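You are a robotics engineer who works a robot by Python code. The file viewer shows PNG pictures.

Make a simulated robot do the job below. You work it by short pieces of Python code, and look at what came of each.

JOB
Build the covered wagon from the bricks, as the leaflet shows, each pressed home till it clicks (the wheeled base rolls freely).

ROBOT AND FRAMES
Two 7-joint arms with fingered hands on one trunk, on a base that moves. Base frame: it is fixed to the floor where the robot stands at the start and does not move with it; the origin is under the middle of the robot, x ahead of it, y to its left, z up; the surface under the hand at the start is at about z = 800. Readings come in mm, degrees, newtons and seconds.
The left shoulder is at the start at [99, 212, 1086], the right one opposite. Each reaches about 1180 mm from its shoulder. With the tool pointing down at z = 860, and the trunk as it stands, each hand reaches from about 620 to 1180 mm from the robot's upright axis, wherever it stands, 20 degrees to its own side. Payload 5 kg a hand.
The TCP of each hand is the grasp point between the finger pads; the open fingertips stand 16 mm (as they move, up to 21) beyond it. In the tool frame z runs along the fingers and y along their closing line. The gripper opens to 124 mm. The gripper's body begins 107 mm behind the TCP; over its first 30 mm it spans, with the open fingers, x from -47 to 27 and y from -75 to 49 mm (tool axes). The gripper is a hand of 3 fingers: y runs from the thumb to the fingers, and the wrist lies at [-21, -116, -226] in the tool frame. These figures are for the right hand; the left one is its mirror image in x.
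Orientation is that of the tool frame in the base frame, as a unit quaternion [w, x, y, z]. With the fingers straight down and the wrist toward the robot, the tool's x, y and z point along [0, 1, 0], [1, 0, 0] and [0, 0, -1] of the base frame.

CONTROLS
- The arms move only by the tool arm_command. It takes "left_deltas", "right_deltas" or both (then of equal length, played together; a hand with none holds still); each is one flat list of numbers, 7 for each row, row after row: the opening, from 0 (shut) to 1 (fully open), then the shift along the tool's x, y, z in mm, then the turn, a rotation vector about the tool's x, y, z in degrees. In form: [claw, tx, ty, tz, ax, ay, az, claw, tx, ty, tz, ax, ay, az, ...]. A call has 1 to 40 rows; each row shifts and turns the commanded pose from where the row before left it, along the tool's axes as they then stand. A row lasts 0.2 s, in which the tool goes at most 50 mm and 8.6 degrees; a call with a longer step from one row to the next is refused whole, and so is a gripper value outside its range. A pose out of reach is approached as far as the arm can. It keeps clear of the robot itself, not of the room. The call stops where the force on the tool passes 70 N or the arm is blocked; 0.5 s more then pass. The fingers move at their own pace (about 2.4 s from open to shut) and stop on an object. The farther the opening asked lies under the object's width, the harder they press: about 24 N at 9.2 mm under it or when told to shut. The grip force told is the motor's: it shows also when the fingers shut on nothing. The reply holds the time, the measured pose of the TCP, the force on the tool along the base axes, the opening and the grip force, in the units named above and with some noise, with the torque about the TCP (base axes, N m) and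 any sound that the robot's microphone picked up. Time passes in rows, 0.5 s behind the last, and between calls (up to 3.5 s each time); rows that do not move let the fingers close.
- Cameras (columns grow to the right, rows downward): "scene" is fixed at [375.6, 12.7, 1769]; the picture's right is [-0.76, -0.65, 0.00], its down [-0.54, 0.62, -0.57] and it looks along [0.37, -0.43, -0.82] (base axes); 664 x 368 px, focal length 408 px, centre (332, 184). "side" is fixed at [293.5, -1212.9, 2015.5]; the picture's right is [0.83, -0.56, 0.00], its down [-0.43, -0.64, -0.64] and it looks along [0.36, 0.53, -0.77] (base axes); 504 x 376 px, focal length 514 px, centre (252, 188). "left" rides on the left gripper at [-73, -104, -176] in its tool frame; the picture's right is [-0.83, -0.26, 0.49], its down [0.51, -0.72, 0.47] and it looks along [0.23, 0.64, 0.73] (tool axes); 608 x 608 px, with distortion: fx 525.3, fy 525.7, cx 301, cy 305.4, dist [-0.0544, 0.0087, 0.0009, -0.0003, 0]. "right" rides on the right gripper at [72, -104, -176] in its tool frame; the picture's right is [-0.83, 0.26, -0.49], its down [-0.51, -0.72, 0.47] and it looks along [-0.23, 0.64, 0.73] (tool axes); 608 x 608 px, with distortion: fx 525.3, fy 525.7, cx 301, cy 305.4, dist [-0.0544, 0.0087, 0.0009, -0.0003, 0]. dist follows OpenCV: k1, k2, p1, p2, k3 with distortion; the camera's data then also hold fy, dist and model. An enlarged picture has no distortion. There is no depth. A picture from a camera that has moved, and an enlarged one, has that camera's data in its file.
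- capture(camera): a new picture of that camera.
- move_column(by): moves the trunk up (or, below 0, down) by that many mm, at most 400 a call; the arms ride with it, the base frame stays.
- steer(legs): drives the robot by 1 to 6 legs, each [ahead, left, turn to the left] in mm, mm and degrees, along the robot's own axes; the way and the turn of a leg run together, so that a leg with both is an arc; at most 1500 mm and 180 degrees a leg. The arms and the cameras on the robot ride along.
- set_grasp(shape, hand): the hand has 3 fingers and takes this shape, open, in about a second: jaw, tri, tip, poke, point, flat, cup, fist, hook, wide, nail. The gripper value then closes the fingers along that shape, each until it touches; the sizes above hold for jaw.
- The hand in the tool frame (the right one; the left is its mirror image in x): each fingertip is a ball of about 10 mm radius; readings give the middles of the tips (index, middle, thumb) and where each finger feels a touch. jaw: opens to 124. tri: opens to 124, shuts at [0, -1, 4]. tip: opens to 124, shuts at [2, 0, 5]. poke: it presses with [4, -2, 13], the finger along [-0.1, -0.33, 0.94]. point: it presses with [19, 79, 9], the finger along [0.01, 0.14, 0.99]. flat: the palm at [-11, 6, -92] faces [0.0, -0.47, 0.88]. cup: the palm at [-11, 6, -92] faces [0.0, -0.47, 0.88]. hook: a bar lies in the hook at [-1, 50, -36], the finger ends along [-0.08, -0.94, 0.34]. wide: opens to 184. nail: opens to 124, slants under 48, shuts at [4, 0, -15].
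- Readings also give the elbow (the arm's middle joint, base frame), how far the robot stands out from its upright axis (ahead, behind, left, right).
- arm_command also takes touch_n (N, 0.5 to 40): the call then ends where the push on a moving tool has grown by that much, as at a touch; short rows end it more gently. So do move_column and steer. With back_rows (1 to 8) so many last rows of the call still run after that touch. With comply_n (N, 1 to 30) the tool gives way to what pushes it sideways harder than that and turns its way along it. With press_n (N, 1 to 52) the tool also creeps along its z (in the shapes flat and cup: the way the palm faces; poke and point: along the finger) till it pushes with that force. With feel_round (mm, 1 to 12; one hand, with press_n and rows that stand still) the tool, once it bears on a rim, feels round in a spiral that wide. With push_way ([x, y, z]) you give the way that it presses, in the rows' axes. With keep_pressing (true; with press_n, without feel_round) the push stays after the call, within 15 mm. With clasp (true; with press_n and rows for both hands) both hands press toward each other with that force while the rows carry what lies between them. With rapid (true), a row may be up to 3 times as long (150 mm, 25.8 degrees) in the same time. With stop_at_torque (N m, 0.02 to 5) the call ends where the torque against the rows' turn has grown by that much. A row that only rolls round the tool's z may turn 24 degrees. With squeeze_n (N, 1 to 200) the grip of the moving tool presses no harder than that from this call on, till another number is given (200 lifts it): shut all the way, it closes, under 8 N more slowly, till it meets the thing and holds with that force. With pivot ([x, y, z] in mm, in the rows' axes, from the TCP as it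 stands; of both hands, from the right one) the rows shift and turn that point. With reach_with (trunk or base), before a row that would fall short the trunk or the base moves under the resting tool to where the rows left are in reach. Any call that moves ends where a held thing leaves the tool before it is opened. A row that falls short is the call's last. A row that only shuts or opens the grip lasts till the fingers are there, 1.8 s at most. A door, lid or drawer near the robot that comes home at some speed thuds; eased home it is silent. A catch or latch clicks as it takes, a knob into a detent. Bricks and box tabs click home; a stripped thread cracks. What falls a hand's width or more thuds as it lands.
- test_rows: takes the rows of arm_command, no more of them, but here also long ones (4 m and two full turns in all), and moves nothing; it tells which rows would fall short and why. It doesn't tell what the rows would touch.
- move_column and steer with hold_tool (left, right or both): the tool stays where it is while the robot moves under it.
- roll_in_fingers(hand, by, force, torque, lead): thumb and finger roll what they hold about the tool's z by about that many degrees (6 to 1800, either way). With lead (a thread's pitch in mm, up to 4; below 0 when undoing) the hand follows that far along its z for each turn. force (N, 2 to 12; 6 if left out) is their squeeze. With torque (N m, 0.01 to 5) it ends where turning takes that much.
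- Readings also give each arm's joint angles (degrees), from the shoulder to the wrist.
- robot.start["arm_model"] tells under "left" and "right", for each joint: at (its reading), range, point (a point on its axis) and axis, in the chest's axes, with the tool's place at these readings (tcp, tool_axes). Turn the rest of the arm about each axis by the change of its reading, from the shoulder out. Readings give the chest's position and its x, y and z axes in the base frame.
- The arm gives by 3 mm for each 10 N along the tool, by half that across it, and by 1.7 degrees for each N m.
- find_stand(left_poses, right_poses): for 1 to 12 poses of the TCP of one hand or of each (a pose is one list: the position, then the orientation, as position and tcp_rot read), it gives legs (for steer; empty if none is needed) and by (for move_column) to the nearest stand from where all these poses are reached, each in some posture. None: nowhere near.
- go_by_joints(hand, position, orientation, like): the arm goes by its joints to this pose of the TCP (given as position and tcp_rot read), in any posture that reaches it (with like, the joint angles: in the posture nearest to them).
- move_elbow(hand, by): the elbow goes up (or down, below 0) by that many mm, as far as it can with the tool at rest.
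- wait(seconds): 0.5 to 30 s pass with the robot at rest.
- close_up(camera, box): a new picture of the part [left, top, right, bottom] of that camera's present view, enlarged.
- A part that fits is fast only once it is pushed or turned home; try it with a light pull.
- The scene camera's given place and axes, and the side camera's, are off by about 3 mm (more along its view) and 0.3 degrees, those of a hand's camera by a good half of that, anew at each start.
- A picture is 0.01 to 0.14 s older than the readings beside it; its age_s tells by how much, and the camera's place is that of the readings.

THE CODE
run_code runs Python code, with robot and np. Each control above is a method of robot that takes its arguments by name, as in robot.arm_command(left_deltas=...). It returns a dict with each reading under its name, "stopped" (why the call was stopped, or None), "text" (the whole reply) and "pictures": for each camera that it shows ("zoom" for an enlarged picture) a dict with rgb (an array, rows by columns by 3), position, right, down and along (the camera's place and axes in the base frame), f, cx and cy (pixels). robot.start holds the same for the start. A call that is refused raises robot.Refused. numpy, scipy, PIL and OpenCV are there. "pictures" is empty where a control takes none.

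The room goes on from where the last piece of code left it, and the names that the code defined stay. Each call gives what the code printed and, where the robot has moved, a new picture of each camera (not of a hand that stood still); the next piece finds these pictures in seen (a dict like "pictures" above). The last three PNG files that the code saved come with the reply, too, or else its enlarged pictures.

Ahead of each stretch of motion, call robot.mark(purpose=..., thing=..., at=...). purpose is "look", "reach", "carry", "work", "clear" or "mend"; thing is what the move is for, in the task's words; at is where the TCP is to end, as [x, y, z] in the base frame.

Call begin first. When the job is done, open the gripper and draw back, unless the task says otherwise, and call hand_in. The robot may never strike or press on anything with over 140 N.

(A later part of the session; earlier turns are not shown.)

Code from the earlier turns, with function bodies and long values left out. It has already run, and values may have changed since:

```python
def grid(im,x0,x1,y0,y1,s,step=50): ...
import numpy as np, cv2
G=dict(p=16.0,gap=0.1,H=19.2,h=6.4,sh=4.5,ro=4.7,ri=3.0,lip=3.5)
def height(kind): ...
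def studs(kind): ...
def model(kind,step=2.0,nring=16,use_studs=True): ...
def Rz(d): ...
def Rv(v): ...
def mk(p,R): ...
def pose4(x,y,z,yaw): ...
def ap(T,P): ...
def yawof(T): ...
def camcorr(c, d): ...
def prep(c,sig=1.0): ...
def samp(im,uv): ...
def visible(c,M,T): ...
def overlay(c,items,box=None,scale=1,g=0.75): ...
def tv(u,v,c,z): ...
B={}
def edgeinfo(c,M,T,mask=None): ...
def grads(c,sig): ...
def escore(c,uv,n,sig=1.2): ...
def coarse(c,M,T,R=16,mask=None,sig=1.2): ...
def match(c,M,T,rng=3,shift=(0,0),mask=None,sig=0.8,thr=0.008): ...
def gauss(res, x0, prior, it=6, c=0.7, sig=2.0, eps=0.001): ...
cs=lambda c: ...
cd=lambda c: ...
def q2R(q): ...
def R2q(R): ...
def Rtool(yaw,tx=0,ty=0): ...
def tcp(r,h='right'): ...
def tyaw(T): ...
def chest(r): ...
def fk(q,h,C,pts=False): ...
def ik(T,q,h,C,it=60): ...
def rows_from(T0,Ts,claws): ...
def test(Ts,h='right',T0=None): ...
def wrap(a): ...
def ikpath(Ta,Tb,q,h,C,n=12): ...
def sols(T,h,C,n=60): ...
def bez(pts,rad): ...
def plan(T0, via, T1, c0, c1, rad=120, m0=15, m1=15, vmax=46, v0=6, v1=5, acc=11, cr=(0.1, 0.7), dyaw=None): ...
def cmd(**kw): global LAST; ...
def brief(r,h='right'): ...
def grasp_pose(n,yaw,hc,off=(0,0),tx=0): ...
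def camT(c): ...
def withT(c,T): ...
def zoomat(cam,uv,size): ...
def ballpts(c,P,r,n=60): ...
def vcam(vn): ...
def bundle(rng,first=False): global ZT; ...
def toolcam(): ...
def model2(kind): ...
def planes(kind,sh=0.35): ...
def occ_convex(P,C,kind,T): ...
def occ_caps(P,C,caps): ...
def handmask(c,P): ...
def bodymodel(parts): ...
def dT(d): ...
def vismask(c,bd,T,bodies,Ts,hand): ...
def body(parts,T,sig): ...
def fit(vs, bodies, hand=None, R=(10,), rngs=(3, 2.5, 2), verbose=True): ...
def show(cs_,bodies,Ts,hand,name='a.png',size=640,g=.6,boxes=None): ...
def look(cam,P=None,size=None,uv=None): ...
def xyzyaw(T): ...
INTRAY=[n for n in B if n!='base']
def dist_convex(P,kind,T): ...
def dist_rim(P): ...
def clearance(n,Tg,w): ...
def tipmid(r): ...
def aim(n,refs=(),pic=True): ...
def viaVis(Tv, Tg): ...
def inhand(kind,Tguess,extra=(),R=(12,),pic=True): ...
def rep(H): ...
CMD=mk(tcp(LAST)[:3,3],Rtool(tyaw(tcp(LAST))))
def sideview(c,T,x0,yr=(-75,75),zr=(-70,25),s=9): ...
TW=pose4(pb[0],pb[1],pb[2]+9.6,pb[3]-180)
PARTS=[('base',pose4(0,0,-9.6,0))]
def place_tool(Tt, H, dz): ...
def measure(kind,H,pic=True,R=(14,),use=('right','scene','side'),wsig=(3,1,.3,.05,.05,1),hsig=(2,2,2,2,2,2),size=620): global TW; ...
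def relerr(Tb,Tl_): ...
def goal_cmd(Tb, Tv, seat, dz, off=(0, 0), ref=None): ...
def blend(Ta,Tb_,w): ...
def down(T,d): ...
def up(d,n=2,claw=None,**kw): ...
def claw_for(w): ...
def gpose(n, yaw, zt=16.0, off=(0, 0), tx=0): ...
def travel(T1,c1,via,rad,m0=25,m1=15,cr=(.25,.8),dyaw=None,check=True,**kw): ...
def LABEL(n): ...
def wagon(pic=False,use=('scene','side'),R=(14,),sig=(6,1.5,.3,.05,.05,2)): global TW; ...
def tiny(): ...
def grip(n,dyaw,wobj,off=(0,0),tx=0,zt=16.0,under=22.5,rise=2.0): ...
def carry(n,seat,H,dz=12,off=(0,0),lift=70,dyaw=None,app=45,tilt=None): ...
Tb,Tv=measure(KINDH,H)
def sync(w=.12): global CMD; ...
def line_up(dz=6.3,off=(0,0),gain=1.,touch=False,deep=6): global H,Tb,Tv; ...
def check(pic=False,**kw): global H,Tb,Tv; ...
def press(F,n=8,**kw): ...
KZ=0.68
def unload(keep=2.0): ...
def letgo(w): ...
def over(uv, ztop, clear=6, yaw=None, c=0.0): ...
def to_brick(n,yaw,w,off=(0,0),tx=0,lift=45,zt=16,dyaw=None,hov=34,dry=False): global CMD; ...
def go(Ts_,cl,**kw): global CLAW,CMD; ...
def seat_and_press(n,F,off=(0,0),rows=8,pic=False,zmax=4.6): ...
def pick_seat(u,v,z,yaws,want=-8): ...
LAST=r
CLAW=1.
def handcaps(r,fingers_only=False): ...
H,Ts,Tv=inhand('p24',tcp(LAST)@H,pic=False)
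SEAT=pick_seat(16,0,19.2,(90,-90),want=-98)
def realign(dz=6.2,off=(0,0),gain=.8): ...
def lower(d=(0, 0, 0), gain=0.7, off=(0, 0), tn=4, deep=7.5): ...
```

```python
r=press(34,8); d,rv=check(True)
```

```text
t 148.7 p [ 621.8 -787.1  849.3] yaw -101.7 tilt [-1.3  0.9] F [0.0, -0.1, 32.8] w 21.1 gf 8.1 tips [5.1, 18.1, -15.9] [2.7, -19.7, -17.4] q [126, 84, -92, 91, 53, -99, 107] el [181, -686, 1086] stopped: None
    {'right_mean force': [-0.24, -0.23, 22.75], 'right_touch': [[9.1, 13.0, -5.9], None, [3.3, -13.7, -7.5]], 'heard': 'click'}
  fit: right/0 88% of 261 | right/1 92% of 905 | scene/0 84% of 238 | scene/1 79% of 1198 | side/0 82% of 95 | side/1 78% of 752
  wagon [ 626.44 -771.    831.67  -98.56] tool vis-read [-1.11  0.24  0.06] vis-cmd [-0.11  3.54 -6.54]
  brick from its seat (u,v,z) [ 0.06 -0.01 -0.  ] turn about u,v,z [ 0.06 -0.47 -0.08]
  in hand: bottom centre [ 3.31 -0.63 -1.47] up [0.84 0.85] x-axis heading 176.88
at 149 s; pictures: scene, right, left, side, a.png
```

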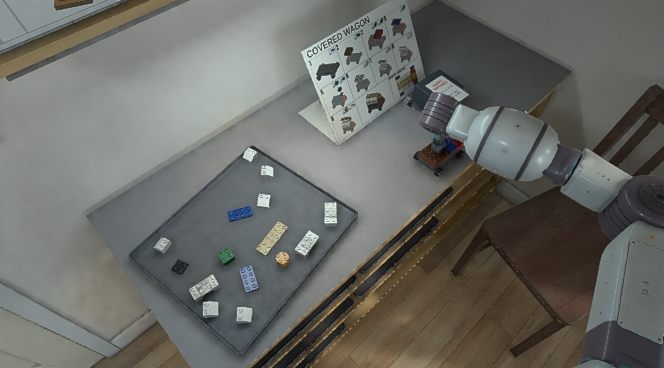

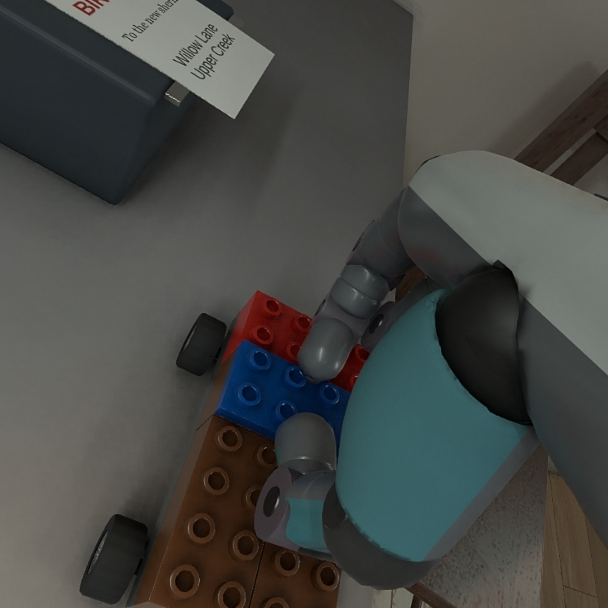

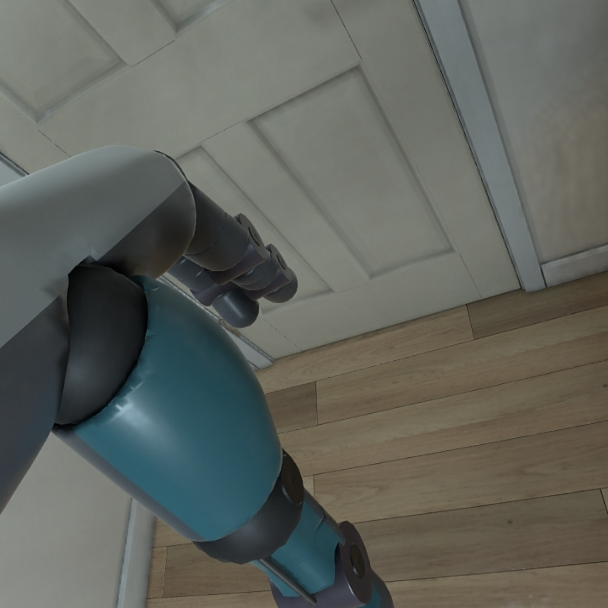

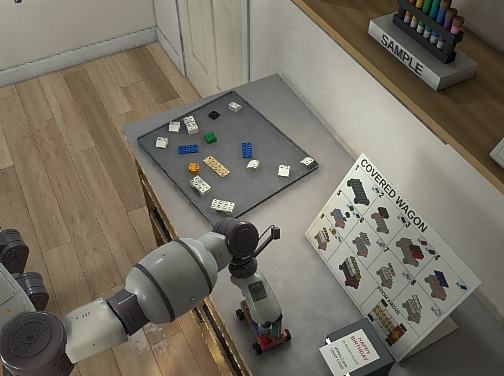

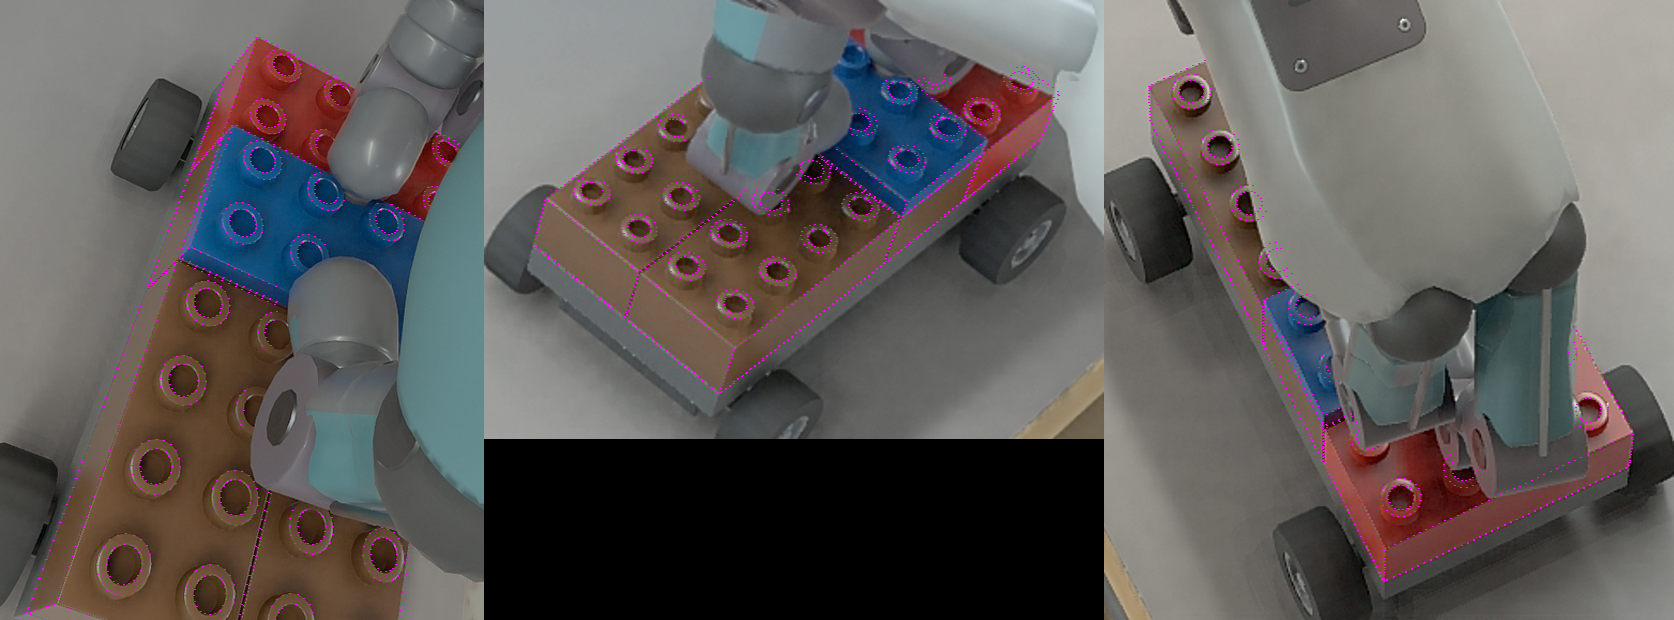

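```python
PARTS.append(('p24',SEAT))
NMID=np.array([3.7,-1.0,-5.45])
def npose(n,yaw,off=(0,0)):
    R=Rtool(yaw); return mk(ap(pose4(*B[n][1]),[off[0],off[1],height(B[n][0])])-R@NMID,R)
def nailpts(w):
    ci=np.array([4.5,w/2+10,-15]); ct=np.array([3,-w/2-11,-16])
    P=[ci,ci+[0,10,-5],ci+[-4,20,-9.5],ci+[4,20,-9.5],ct,ct+[0,-13,-6],ct+[-4,-26,-12],ct+[4,-26,-12],[-16,36,-39],[-16,0,-49]]
    return np.array(P,float),np.array([10,10.5,11,11,10,11,11.5,11.5,12,12])
def nclear(n,Tg,w):
    P,rr=nailpts(w); P=ap(Tg,P)
    o={m:float((dist_convex(P,B[m][0],pose4(*B[m][1]))-rr).min()) for m in INTRAY if m!=n}; o['rim']=float((dist_rim(P)-rr).min())
    return [(k,round(v,1)) for k,v in sorted(o.items(),key=lambda t:t[1])[:2]]
def reach(n,Tg,w,hov,lift=45,dyaw=None,dry=False,app=35):
    global CMD
    sync(0); dp=max(0,LAST['right_contact_force'][2]-1)*KZ; CMD=down(CMD,dp)
    Th=down(Tg,-hov); p=CMD[:3,3]; zc=p[2]+lift+dp
    via=[p+[0,0,lift+dp]]
    if p[1]<-600: via+=[[min(740,max(p[0],Th[0,3])),-540,max(zc-10,895)]]
    via+=[Th[:3,3]+[0,0,app]]
    Ts_,cl=plan(CMD,via,Th,CLAW,claw_for(w),rad=[lift-17,200,app-8] if len(via)==3 else [lift-17,app-8],m0=25+dp,m1=15,cr=(.22,.35),dyaw=dyaw,v1=4)
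    t=robot.test_rows(right_deltas=rows_from(CMD,Ts_+[Tg],cl+[cl[-1]]))
    if 'every row is in reach' not in t or dry: print('NOT MOVED',t['text']); CMD=down(CMD,-dp); return None
    robot.mark(purpose='reach',thing=LABEL(n),at=[float(v) for v in Tg[:3,3].round()])
    r=go(Ts_+[Ts_[-1]],cl+[cl[-1]]); brief(r); return r
def ngrip(n,dyaw,off=(0,0),sq=8):
    global H
    sync(); Tv=aim(n,pic=False)
    Tg=viaVis(Tv,npose(n,B[n][1][3]+dyaw,off)); T1=down(Tg,-6)
    Ts_=[blend(CMD,T1,.4),blend(CMD,T1,.8),T1]+[down(T1,d) for d in np.arange(1.5,11,1.5)]
    r=go(Ts_,[CLAW]*len(Ts_),touch_n=2); brief(r)
    sync(0); Tv=aim(n,pic=False); e=(np.linalg.inv(Tv)@pose4(*B[n][1])@mk([off[0],off[1],height(B[n][0])],np.eye(3)))[:3,3]-NMID; print('  grip point off by',e.round(2))
    if abs(e[2])>1.3 or abs(e[0])>2 or abs(e[1])>2: print('NOT SHUT'); return False
    r=go([CMD]*3,[0]*3,squeeze_n=sq,press_n=2); brief(r)
    sync(0); r=go([down(CMD,-d) for d in(3,7,11)],[0]*3); brief(r)
    H,Ts,Tv=inhand(B[n][0],tcp(LAST)@np.linalg.inv(Tv)@pose4(*B[n][1]),pic=False); rep(H); tiny()
    return r['right_finger_force']>1.5 and H[2,3]-height(B[n][0])<-3
robot.mark(purpose='clear',thing='blue plate',at=[621,-789,895])
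unload(1.5); letgo(26)
n='blueA'; Tg=npose(n,B[n][1][3]+90); print(nclear(n,Tg,23))
r=reach(n,Tg,22,16,app=45); wagon()
ok=ngrip(n,90); print(ok)
```

```text
t 149.7 p [ 621.3 -788.   853.3] yaw -101.5 tilt [-0.9 -0. ] F [-0.1, -0.1, -1.2] w 16.0 gf 3.8 tips [5.0, 17.7, -14.8] [3.4, -19.3, -15.7] q [126, 84, -91, 91, 54, -100, 105] el [182, -683, 1084] stopped: None
    {'right_touch': [[9.3, 13.1, -4.4], None, [7.2, -13.2, -5.5]]}
t 151.0 p [ 621.2 -788.   853.6] yaw -101.5 tilt [-0.9 -0. ] F [0.9, 0.0, 0.3] w 25.3 gf 0.0 tips [5.0, 23.2, -15.3] [2.5, -23.2, -15.9] q [126, 84, -91, 91, 54, -100, 105] el [182, -683, 1084] stopped: None
    {'right_mean force': [0.03, -0.1, 0.09], 'right_touch': [[10.2, 17.2, -4.6], None, None]}
[('slC', 28.6), ('tan', 54.0)]
  way error [-0.5 -1.6  0.5]
t 155.5 p [ 927.1 -254.2  822.4] yaw -30.9 tilt [0.1 0.2] F [-0.8, -0.8, -0.3] w 21.3 gf 0.0 tips [4.9, 20.6, -14.0] [3.4, -21.8, -15.9] q [124, 42, -91, 87, 52, -79, 81] el [481, -503, 1067] stopped: None
  fit: scene/0 84% of 2202 | side/0 89% of 2133
  wagon [ 625.75 -776.46  831.69  -98.75] moved [-0.69 -5.47  0.02 -0.19]
  fit: right/0 92% of 337
  brick moved [-0.15  0.48 -0.    0.03] tool vis-cmd [ 0.19 -0.2  -0.98] 0.03
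t 158.0 p [ 928.1 -253.1  807.9] yaw -30.9 tilt [0.1 0.2] F [0.3, -0.6, 1.7] w 21.1 gf 0.1 tips [4.9, 20.6, -14.0] [3.4, -21.8, -15.9] q [123, 41, -91, 87, 51, -79, 81] el [480, -504, 1060] stopped: stopped in row 10 (right hand): the force on the tool changed by as much as was asked; the commanded pose now lies on the row's line, as far along as the tool got
    {'right_touch': [[9.2, 14.2, -3.6], None, None], 'stopped in row 10 (right hand)': "the force on the tool changed by as much as was asked; the commanded pose now lies on the row's line, as far along as the tool got"}
  fit: right/0 88% of 303
  brick moved [0.39 0.32 0.   0.04] tool vis-cmd [-0.81  2.47 -0.64] 0.05
  grip point off by [-0.77  1.06  1.39]
NOT SHUT
False
at 158 s; pictures: scene, right, left, side, 576_zoom.png, 578_zoom.png, 581_zoom.png
```

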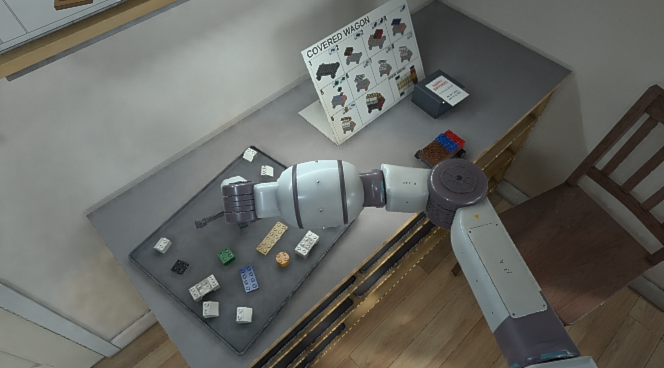

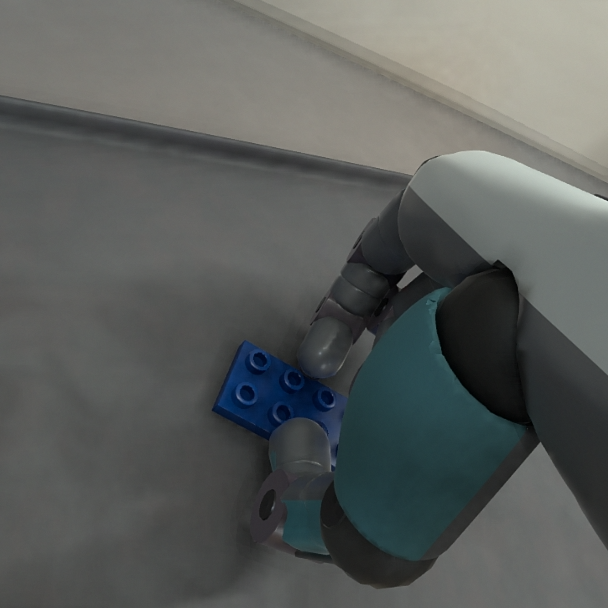

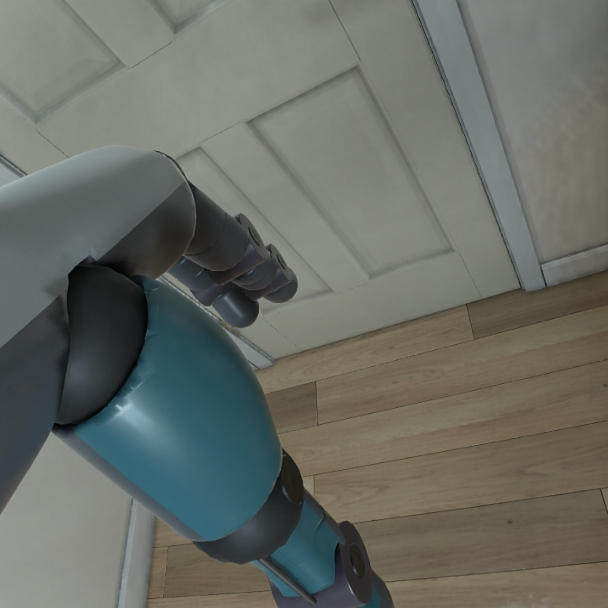

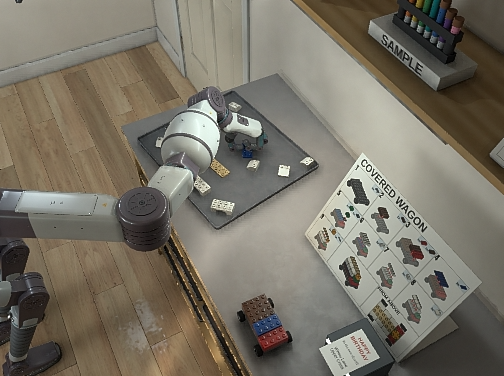

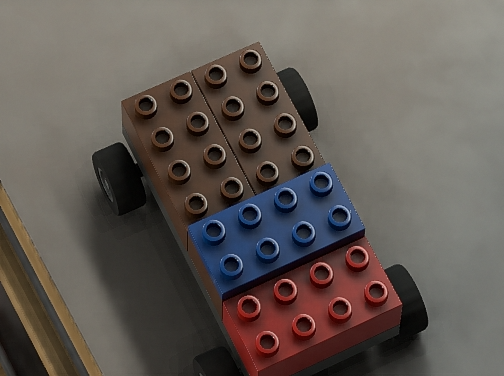

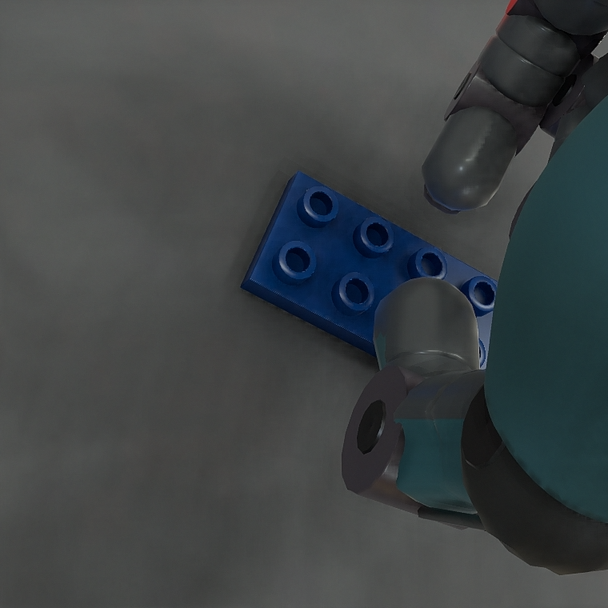

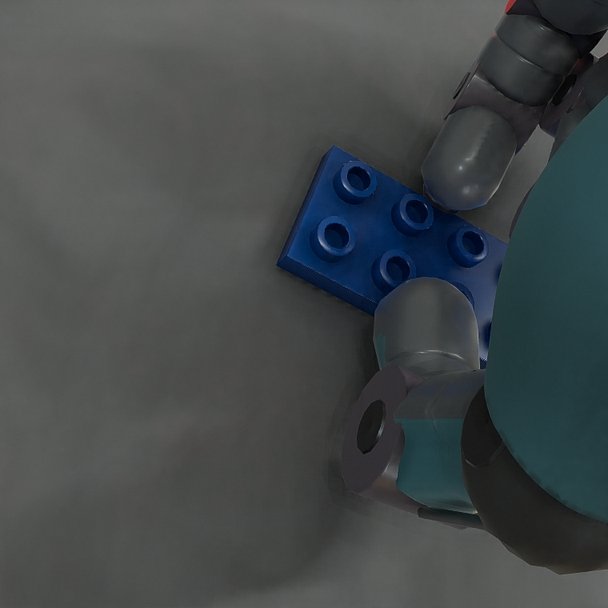

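```python
NMID=np.array([3.7,-0.6,-4.9]); NT=-3.0
def npose(n,yaw,off=(0,0)):
    R=Rtool(yaw,NT); return mk(ap(pose4(*B[n][1]),[off[0],off[1],height(B[n][0])])-R@NMID,R)
def nshut(n,sq=8):
    global H
    r=go([CMD]*3,[0]*3,squeeze_n=sq,press_n=2.5); brief(r); H=np.linalg.inv(tcp(r))@pose4(*B[n][1])
    robot.mark(purpose='carry',thing=LABEL(n),at=[float(v) for v in TW[:3,3].round()+[0,0,30]])
    sync(0); r=go([down(CMD,-d) for d in(3,7,11)],[0]*3); brief(r)
    H,Ts,Tv=inhand(B[n][0],tcp(LAST)@H,pic=False); rep(H); tiny()
    return r['right_finger_force']>1.5 and H[2,3]-height(B[n][0])<-2.5
piv=np.array([4,14,-4.]); T1=CMD@mk(piv,Rv([-3,0,0]))@mk(-piv,np.eye(3))
r=go([T1],[CLAW]); brief(r)
ok=nshut(n); print(ok)
SEAT=pick_seat(-16,0,19.2,(90,-90),want=-98); KINDH='p24'
if ok:
    r=carry(n,SEAT,H,13,(-3.5,0),tilt=True)
    if r: check(True)
```

```text
t 158.6 p [ 927.1 -251.4  806.6] yaw -30.9 tilt [-2.9  0.1] F [-0.4, 0.8, 3.0] w 21.2 gf 0.1 tips [4.9, 20.6, -14.0] [3.4, -21.8, -15.9] q [123, 42, -92, 88, 48, -79, 83] el [478, -502, 1061] stopped: None
    {'right_touch': [[10.1, 15.6, -4.6], None, [-1.5, -14.5, -5.2]]}
t 159.7 p [ 927.2 -251.9  806.5] yaw -30.9 tilt [-3.  -0.1] F [1.2, -0.9, 2.2] w 15.2 gf 7.5 tips [5.3, 16.8, -14.5] [2.8, -19.8, -15.9] q [123, 42, -92, 88, 48, -79, 83] el [478, -502, 1061] stopped: None
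    {'right_mean force': [0.04, -0.15, 2.68], 'right_touch': [[7.4, 10.8, -4.8], None, [6.9, -12.4, -6.1]]}
t 160.8 p [ 925.8 -252.1  817.8] yaw -30.9 tilt [-2.9 -0. ] F [-0.9, 0.3, -0.2] w 15.1 gf 4.9 tips [5.3, 16.8, -14.5] [2.8, -19.8, -15.9] q [123, 42, -91, 88, 48, -80, 83] el [479, -504, 1065] stopped: None
    {'right_touch': [[6.2, 10.6, -5.0], None, [6.6, -12.5, -6.1]]}
  fit: right/0 93% of 280
  in hand: bottom centre [ 3.9  -1.92  0.78] up [-0.04  2.9 ] x-axis heading 178.12
True
  way error [ 1.9 -1.7 -0.2]
t 165.2 p [ 626.5 -760.   864.6] yaw -100.6 tilt [-3.  0.] F [-0.8, -0.2, 0.4] w 15.0 gf 4.5 tips [5.3, 16.8, -14.5] [2.8, -19.8, -15.9] q [124, 84, -88, 95, 52, -104, 107] el [190, -684, 1085] stopped: None
    {'right_touch': [[5.7, 11.1, -5.0], None, [4.5, -13.5, -5.9]]}
  fit: right/0 96% of 272 | right/1 87% of 1064 | scene/0 87% of 242 | scene/1 55% of 1065 | side/0 81% of 111 | side/1 82% of 1238
  wagon [ 625.93 -776.68  831.71  -98.77] tool vis-read [-0.87  0.52 -0.78] vis-cmd [ 1.06 -1.16 -0.95]
  brick from its seat (u,v,z) [-2.23  0.78 11.3 ] turn about u,v,z [ 0.32  0.47 -0.79]
  in hand: bottom centre [ 3.68 -1.49  1.53] up [-0.38  3.48] x-axis heading 178.96
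at 165 s; pictures: scene, right, side, none.png, a.png
```

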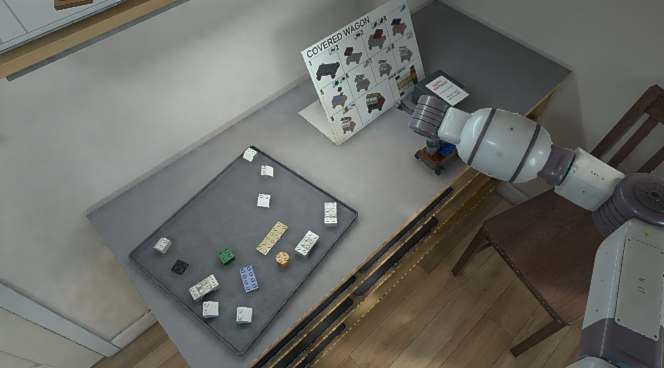

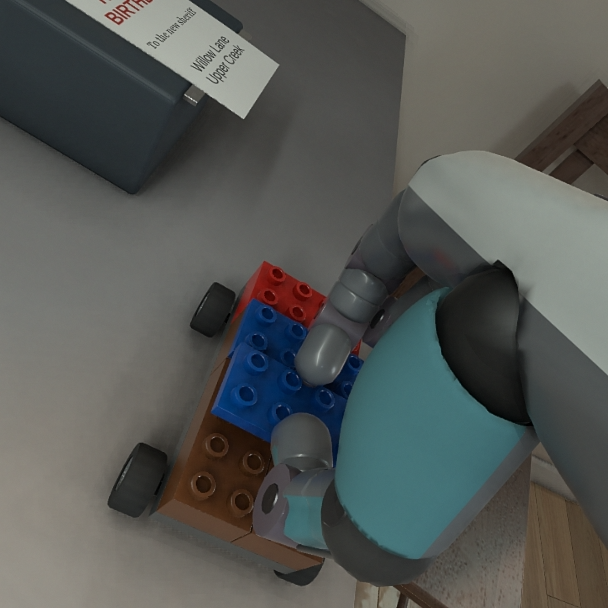

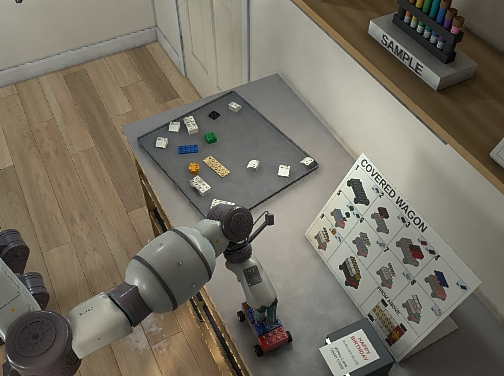

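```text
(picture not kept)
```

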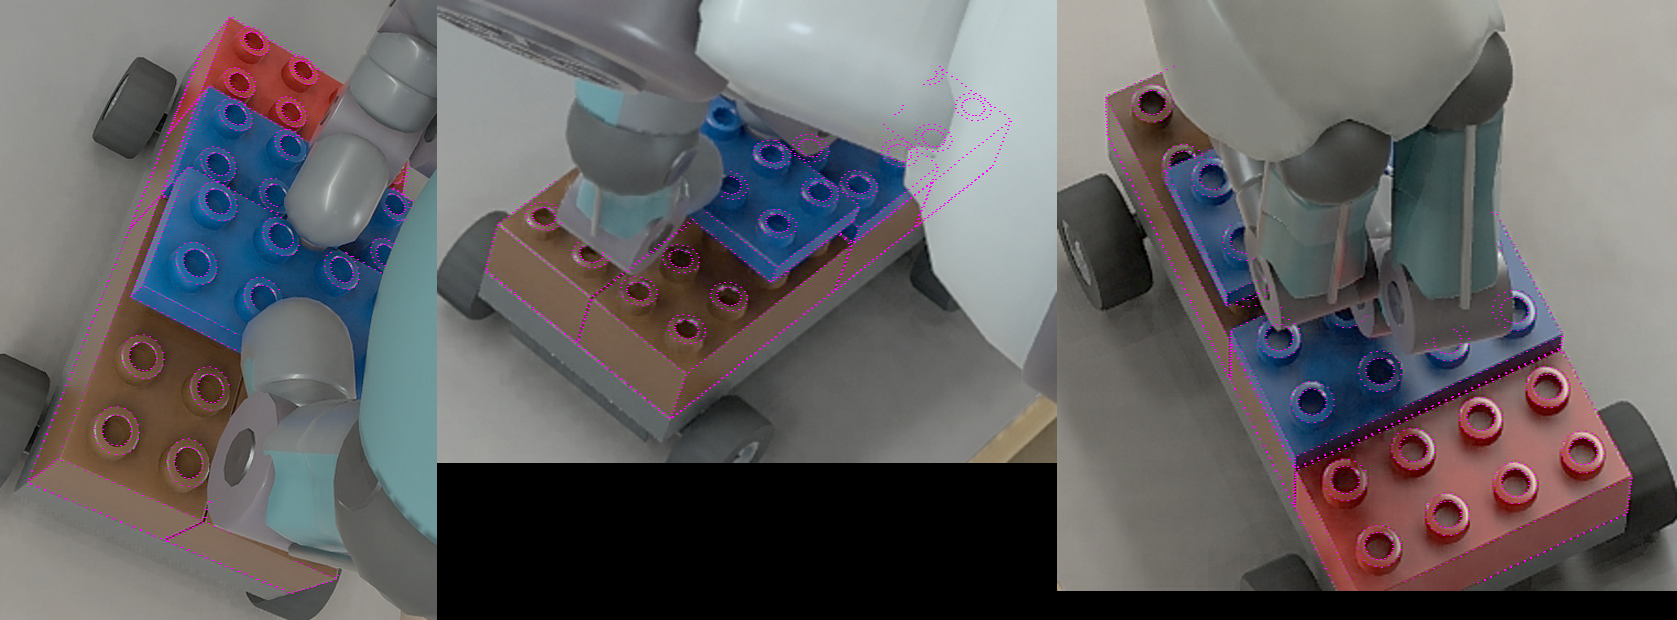

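```python
def set_on(n,off=(0,0),dz=6.0,tn=4):
    robot.mark(purpose='work',thing=LABEL(n),at=[float(v) for v in (TW@SEAT@np.linalg.inv(H))[:3,3].round()])
    line_up(dz,off,.9); d,rv=check()
    if d[2]<4.5: return d,rv
    lower(gain=.85,off=np.array(off)*.25,tn=tn); return check()
def centred(d,rv): return np.abs(d[:2]).max()<.4 and abs(rv[2])<.6 and d[2]<4.0
d,rv=set_on(n,(-.7,0)); print(centred(d,rv))
if centred(d,rv):
    r=press(36,8); d,rv=check(True)
```

```text
t 166.2 p [ 625.  -760.5  860.1] yaw -100.1 tilt [-3.2 -0.3] F [0.2, -0.6, -0.3] w 14.4 gf 3.7 tips [5.3, 16.8, -14.5] [2.8, -19.8, -15.9] q [124, 84, -88, 95, 52, -104, 107] el [191, -683, 1079] stopped: None
    {'right_touch': [[6.2, 10.8, -4.9], None, [6.0, -12.9, -6.5]]}
  fit: right/0 96% of 283 | right/1 88% of 1045 | scene/0 89% of 239 | scene/1 53% of 982 | side/0 80% of 110 | side/1 81% of 1240
  wagon [ 625.88 -776.52  831.82  -98.77] tool vis-read [-0.26  0.43 -1.76] vis-cmd [-0.77  1.36 -1.  ]
  brick from its seat (u,v,z) [-1.48  0.08  5.55] turn about u,v,z [ 0.17 -0.02 -0.26]
  in hand: bottom centre [ 3.7  -1.59  1.66] up [-0.5   3.33] x-axis heading 178.94
t 167.8 p [ 625.2 -761.   855.7] yaw -99.6 tilt [-3.3 -0.4] F [-0.7, -0.3, -0.2] w 15.6 gf 6.5 tips [5.3, 16.8, -14.5] [2.8, -19.8, -15.9] q [124, 84, -88, 95, 52, -103, 107] el [186, -683, 1082] stopped: stopped in row 6 (right hand): the force on the tool changed by as much as was asked; the commanded pose now lies on the row's line, as far along as the tool got
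    {'right_touch': [[6.3, 11.3, -4.9], None, [6.0, -13.3, -5.9]], 'stopped in row 6 (right hand)': "the force on the tool changed by as much as was asked; the commanded pose now lies on the row's line, as far along as the tool got"}
  fit: right/0 96% of 264 | right/1 85% of 1002 | scene/0 89% of 235 | scene/1 53% of 930 | side/0 81% of 110 | side/1 81% of 1222
  wagon [ 626.25 -776.06  831.88  -98.48] tool vis-read [-0.6   0.03  0.21] vis-cmd [-0.18  0.63  4.8 ]
  brick from its seat (u,v,z) [-0.05  0.03  3.35] turn about u,v,z [ 0.23 -0.43 -0.09]
  in hand: bottom centre [ 3.89 -1.53  1.37] up [-0.66  2.9 ] x-axis heading 178.96
True
t 169.9 p [ 624.8 -760.8  852.1] yaw -99.9 tilt [-4.1  0.8] F [-0.2, -0.7, 36.6] w 20.5 gf 7.9 tips [4.8, 17.8, -16.9] [2.2, -19.6, -17.3] q [122, 84, -88, 95, 51, -102, 108] el [187, -683, 1080] stopped: None
    {'right_mean force': [0.54, -0.02, 26.12], 'right_touch': [[9.1, 16.6, -6.9], None, [4.6, -13.3, -8.1]]}
  fit: right/0 96% of 278 | right/1 83% of 995 | scene/0 84% of 197 | scene/1 52% of 850 | side/0 78% of 90 | side/1 80% of 1201
  wagon [ 626.26 -775.75  831.84  -98.46] tool vis-read [-0.31  0.09  0.47] vis-cmd [-0.71  0.29 -3.13]
  brick from its seat (u,v,z) [0.01 0.07 2.4 ] turn about u,v,z [ 0.93 -4.57  0.01]
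  in hand: bottom centre [ 4.02 -1.41 -0.92] up [-0.25 -0.42] x-axis heading 178.66
at 170 s; pictures: scene, right, left, side, none.png, a.png
```

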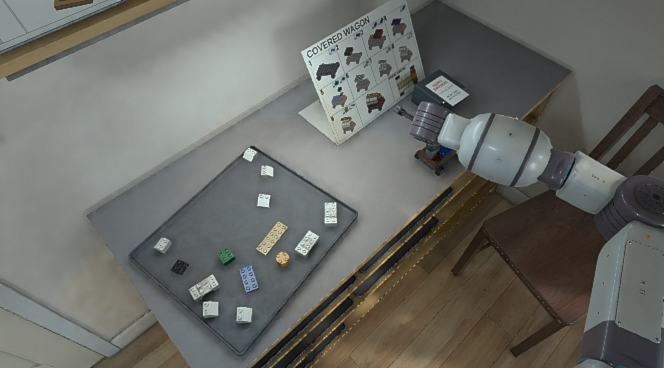

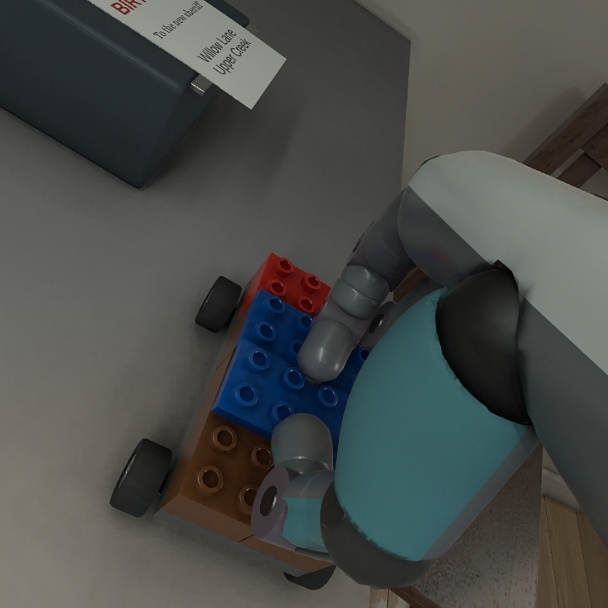

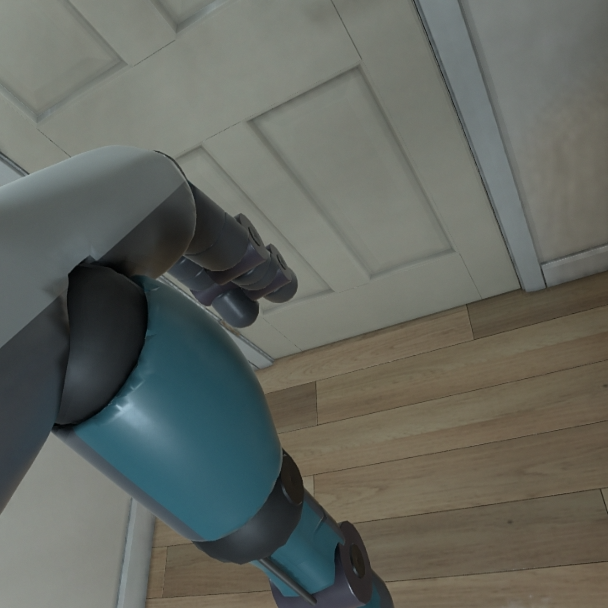

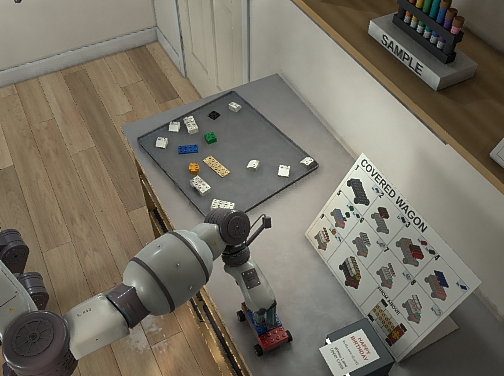

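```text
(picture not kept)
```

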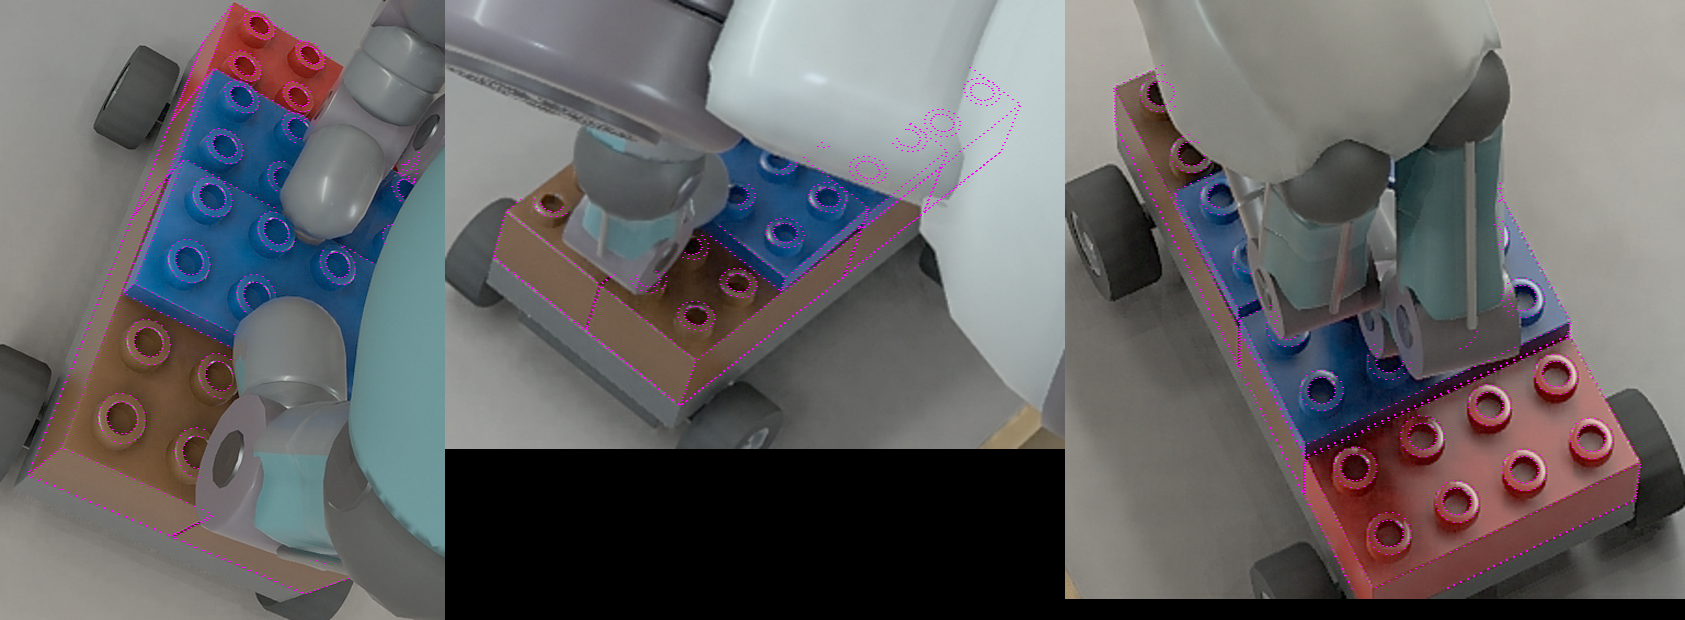

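```python
def top_press(seat,kind,F,uv=(0,0),wopen=24,clear=3.5,rows=9,dzs=3.4,yaw=None):
    global Tb,Tv
    unload(1.0); letgo(wopen)
    P=ap(TW,seat[:3,3]+[uv[0],uv[1],height(kind)+G['sh']+dzs+clear]); R=Rtool(tyaw(CMD) if yaw is None else yaw,NT)
    T1=mk(P-R@NMID,R); dz=T1[2,3]-CMD[2,3]; Tu=down(CMD,-dz)
    r=go([down(CMD,-dz*.6),Tu,blend(Tu,T1,.6),T1,T1],[CLAW,CLAW,.02,.02,.02],squeeze_n=3); brief(r)
    if r['right_grip_width']>6: r=go([CMD],[.02]); brief(r)
    r=press(F,rows); ok='click' in str(r.get('heard')); print('CLICK' if ok else 'no click')
    return ok
def seated(seat,kind,dz=0.,pic=False):
    global Tb,Tv,H,SEAT,KINDH
    SEAT=seat; KINDH=kind; H=np.linalg.inv(tcp(LAST))@TW@mk([0,0,dz],np.eye(3))@seat
    return check(pic)
ok=top_press(SEAT,'p24',36,(1,0)); seated(SEAT,'p24',pic=True)
```

```text
t 171.0 p [ 623.6 -764.3  857.8] yaw -99.8 tilt [-3.2 -0.1] F [-0.4, -0.1, -0.9] w 15.2 gf 3.4 tips [5.5, 17.6, -14.3] [2.6, -19.8, -15.9] q [122, 84, -87, 95, 51, -103, 107] el [186, -686, 1081] stopped: None
    {'right_touch': [[5.4, 11.3, -5.8], None, [7.5, -14.4, -6.2]]}
t 172.2 p [ 623.8 -764.2  857.9] yaw -99.8 tilt [-3.2 -0.2] F [0.6, -0.6, 0.4] w 23.6 gf 0.1 tips [5.8, 22.1, -14.0] [3.3, -22.8, -15.7] q [122, 84, -87, 95, 51, -103, 107] el [186, -686, 1081] stopped: None
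    {'right_mean force': [-0.02, -0.01, -0.23]}
t 173.7 p [ 626.2 -758.7  864.6] yaw -99.8 tilt [-3.   0.3] F [0.0, -0.2, 1.1] w 4.0 gf 0.0 tips [5.8, 11.7, -13.5] [2.1, -12.7, -15.9] q [123, 84, -86, 96, 52, -104, 107] el [183, -685, 1083] stopped: None
t 175.6 p [ 624.6 -758.9  851.6] yaw -99.8 tilt [-3.   0.9] F [-1.6, -0.8, 34.0] w 7.0 gf 2.7 tips [6.7, 9.8, -17.1] [3.2, -10.3, -19.6] q [121, 84, -86, 95, 51, -102, 108] el [183, -682, 1078] stopped: None
    {'right_mean force': [-1.04, 0.24, 21.15], 'right_touch': [[9.8, 12.1, -7.7], None, [-4.5, -11.2, -10.0]], 'heard': 'click'}
CLICK
  fit: right/0 95% of 198 | right/1 88% of 989 | scene/0 78% of 216 | scene/1 55% of 964 | side/0 80% of 98 | side/1 79% of 1249
  wagon [ 625.08 -775.14  831.82  -98.04] tool vis-read [-0.23 -0.01  1.01] vis-cmd [ -1.83  -0.21 -11.99]
  brick from its seat (u,v,z) [-0.05  0.02 -0.13] turn about u,v,z [ 0.1  -0.04 -0.14]
  in hand: bottom centre [ 2.96 -0.28  1.75] up [0.88 3.16] x-axis heading 178.28
at 176 s; pictures: scene, right, side, a.png
```

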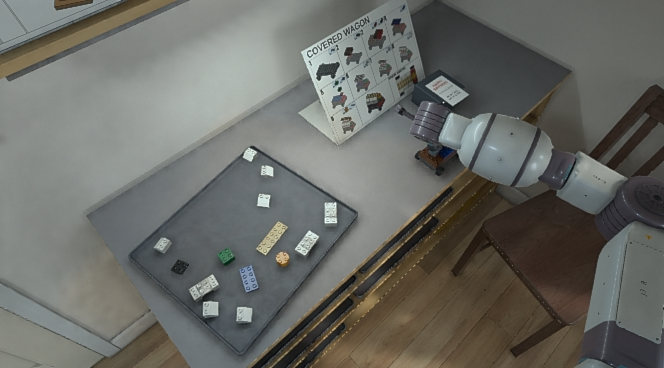

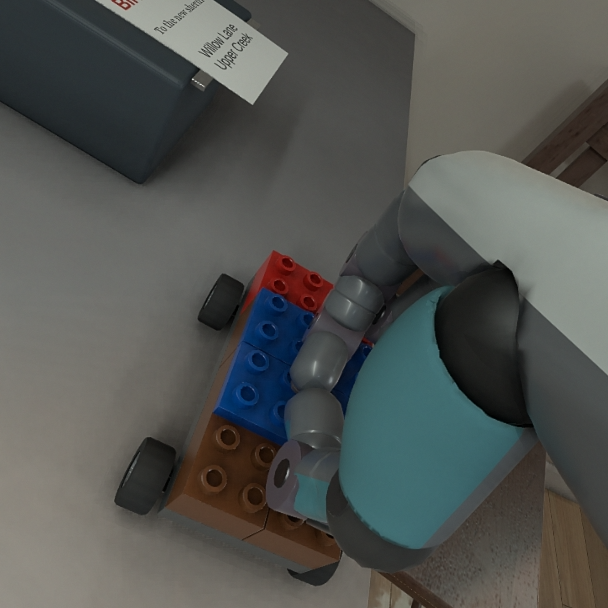

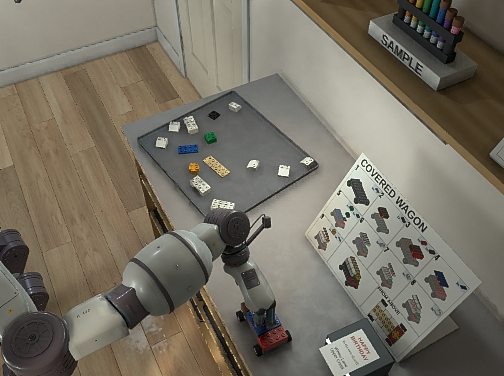

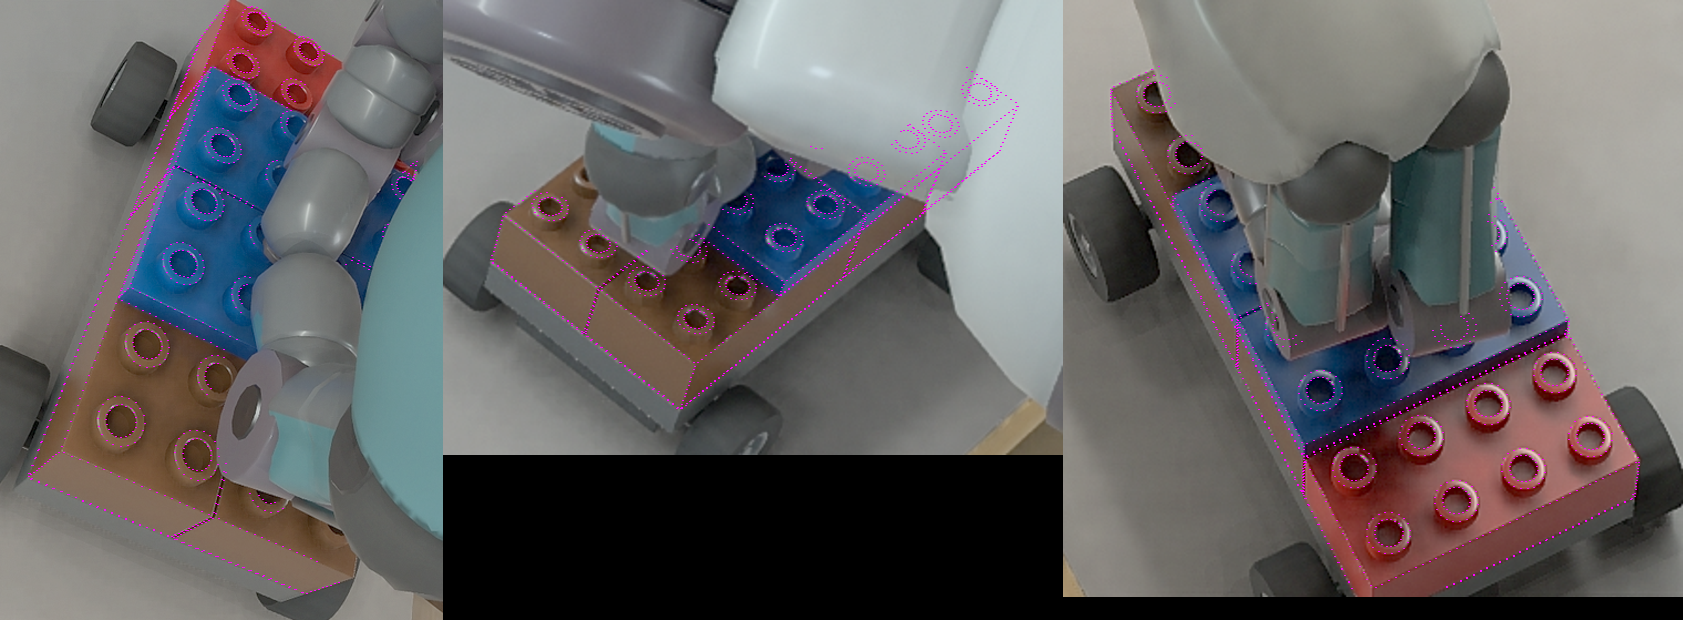

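```python
PARTS.append(('p24',SEAT))
n='blueC'
for dy in(90,-90):
    Tg=npose(n,B[n][1][3]+dy); print(dy,round(tyaw(Tg)),nclear(n,Tg,23)); reach(n,Tg,22,16,app=45,dry=True)
```

```text
90 -117 [('archA', 10.2), ('round', 25.3)]
NOT MOVED every row is in reach
right fingertips at the last pose, as now bent (base frame): [[773.0, -150.0, 828.0], [763.0, -126.0, 874.0], [779.0, -130.0, 829.0]]
-90 63 [('round', 16.8), ('archA', 18.7)]
NOT MOVED every row is in reach
right fingertips at the last pose, as now bent (base frame): [[776.0, -129.0, 829.0], [787.0, -153.0, 875.0], [771.0, -149.0, 830.0]]
at 176 s; pictures: scene, side
```

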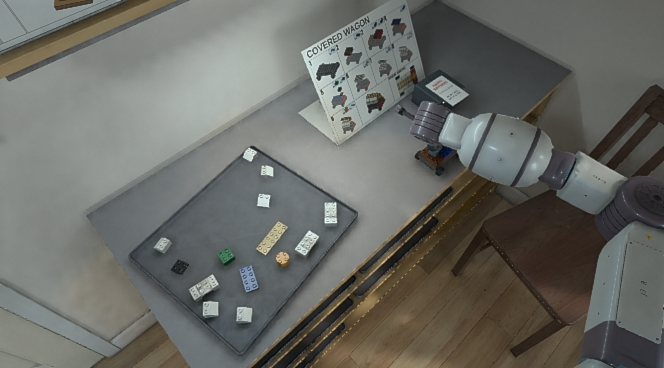

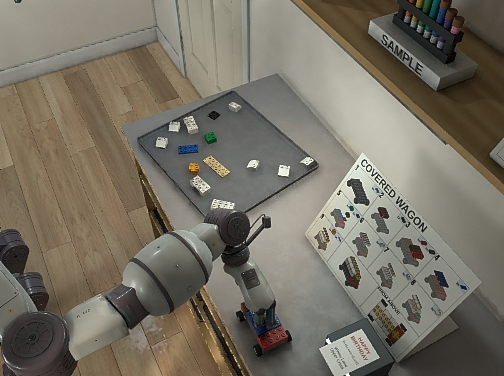

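```python
def ngrip(n,dyaw,off=(0,0),sq=8):
    global H
    sync(); Tv=aim(n,pic=False)
    Tg=viaVis(Tv,npose(n,B[n][1][3]+dyaw,off)); T1=down(Tg,-6)
    Ts_=[blend(CMD,T1,.4),blend(CMD,T1,.8),T1]+[down(T1,d) for d in np.arange(1.5,11,1.5)]
    r=go(Ts_,[CLAW]*len(Ts_),touch_n=2); brief(r)
    sync(0); Tv=aim(n,pic=False); e=(np.linalg.inv(Tv)@pose4(*B[n][1])@mk([off[0],off[1],height(B[n][0])],np.eye(3)))[:3,3]-NMID; print('  grip point off by',e.round(2))
    if abs(e[2])>1.5 or abs(e[0])>2.2 or abs(e[1])>2.2: print('NOT SHUT'); return False
    return nshut(n,sq)
Tg=npose(n,B[n][1][3]+90)
r=reach(n,Tg,22,16,app=45); sync(.3); wagon()
ok=ngrip(n,90); print(ok)
SEAT=pick_seat(-48,0,19.2,(90,-90),want=-98); KINDH='p24'
if ok:
    r=carry(n,SEAT,H,14,(-3.5,0),tilt=True)
    if r: check(True)
```

```text
t 176.8 p [ 628.9 -761.3  870.1] yaw -99.4 tilt [-2.9  0.1] F [0.7, 0.4, -0.7] w 3.9 gf 0.1 tips [5.4, 12.5, -14.2] [2.5, -11.6, -16.9] q [120, 84, -83, 95, 51, -104, 106] el [188, -685, 1081] stopped: stopped in row 4 (right hand): the held thing left the tool; the commanded pose is now the measured one
    {'stopped in row 4 (right hand)': 'the held thing left the tool; the commanded pose is now the measured one'}
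  fit: scene/0 62% of 1509 | side/0 83% of 1484
  wagon [ 624.47 -777.34  831.8   -98.01] moved [-0.61 -2.19 -0.02  0.03]
Traceback (most recent call last):
  File "code88", line 13, in <module>
    ok=ngrip(n,90); print(ok)
  File "code88", line 4, in ngrip
    sync(); Tv=aim(n,pic=False)
               ~~~^^^^^^^^^^^^^
  File "code35", line 7, in aim
    Ts,cs_,x,sd=fit([c],bod,LAST,R=(12,),rngs=(3,2))
                ~~~^^^^^^^^^^^^^^^^^^^^^^^^^^^^^^^^^
ValueError: need at least one array to concatenate
at 177 s; pictures: scene, right, left, side, 636_zoom.png, 638_zoom.png, 640_zoom.png
```

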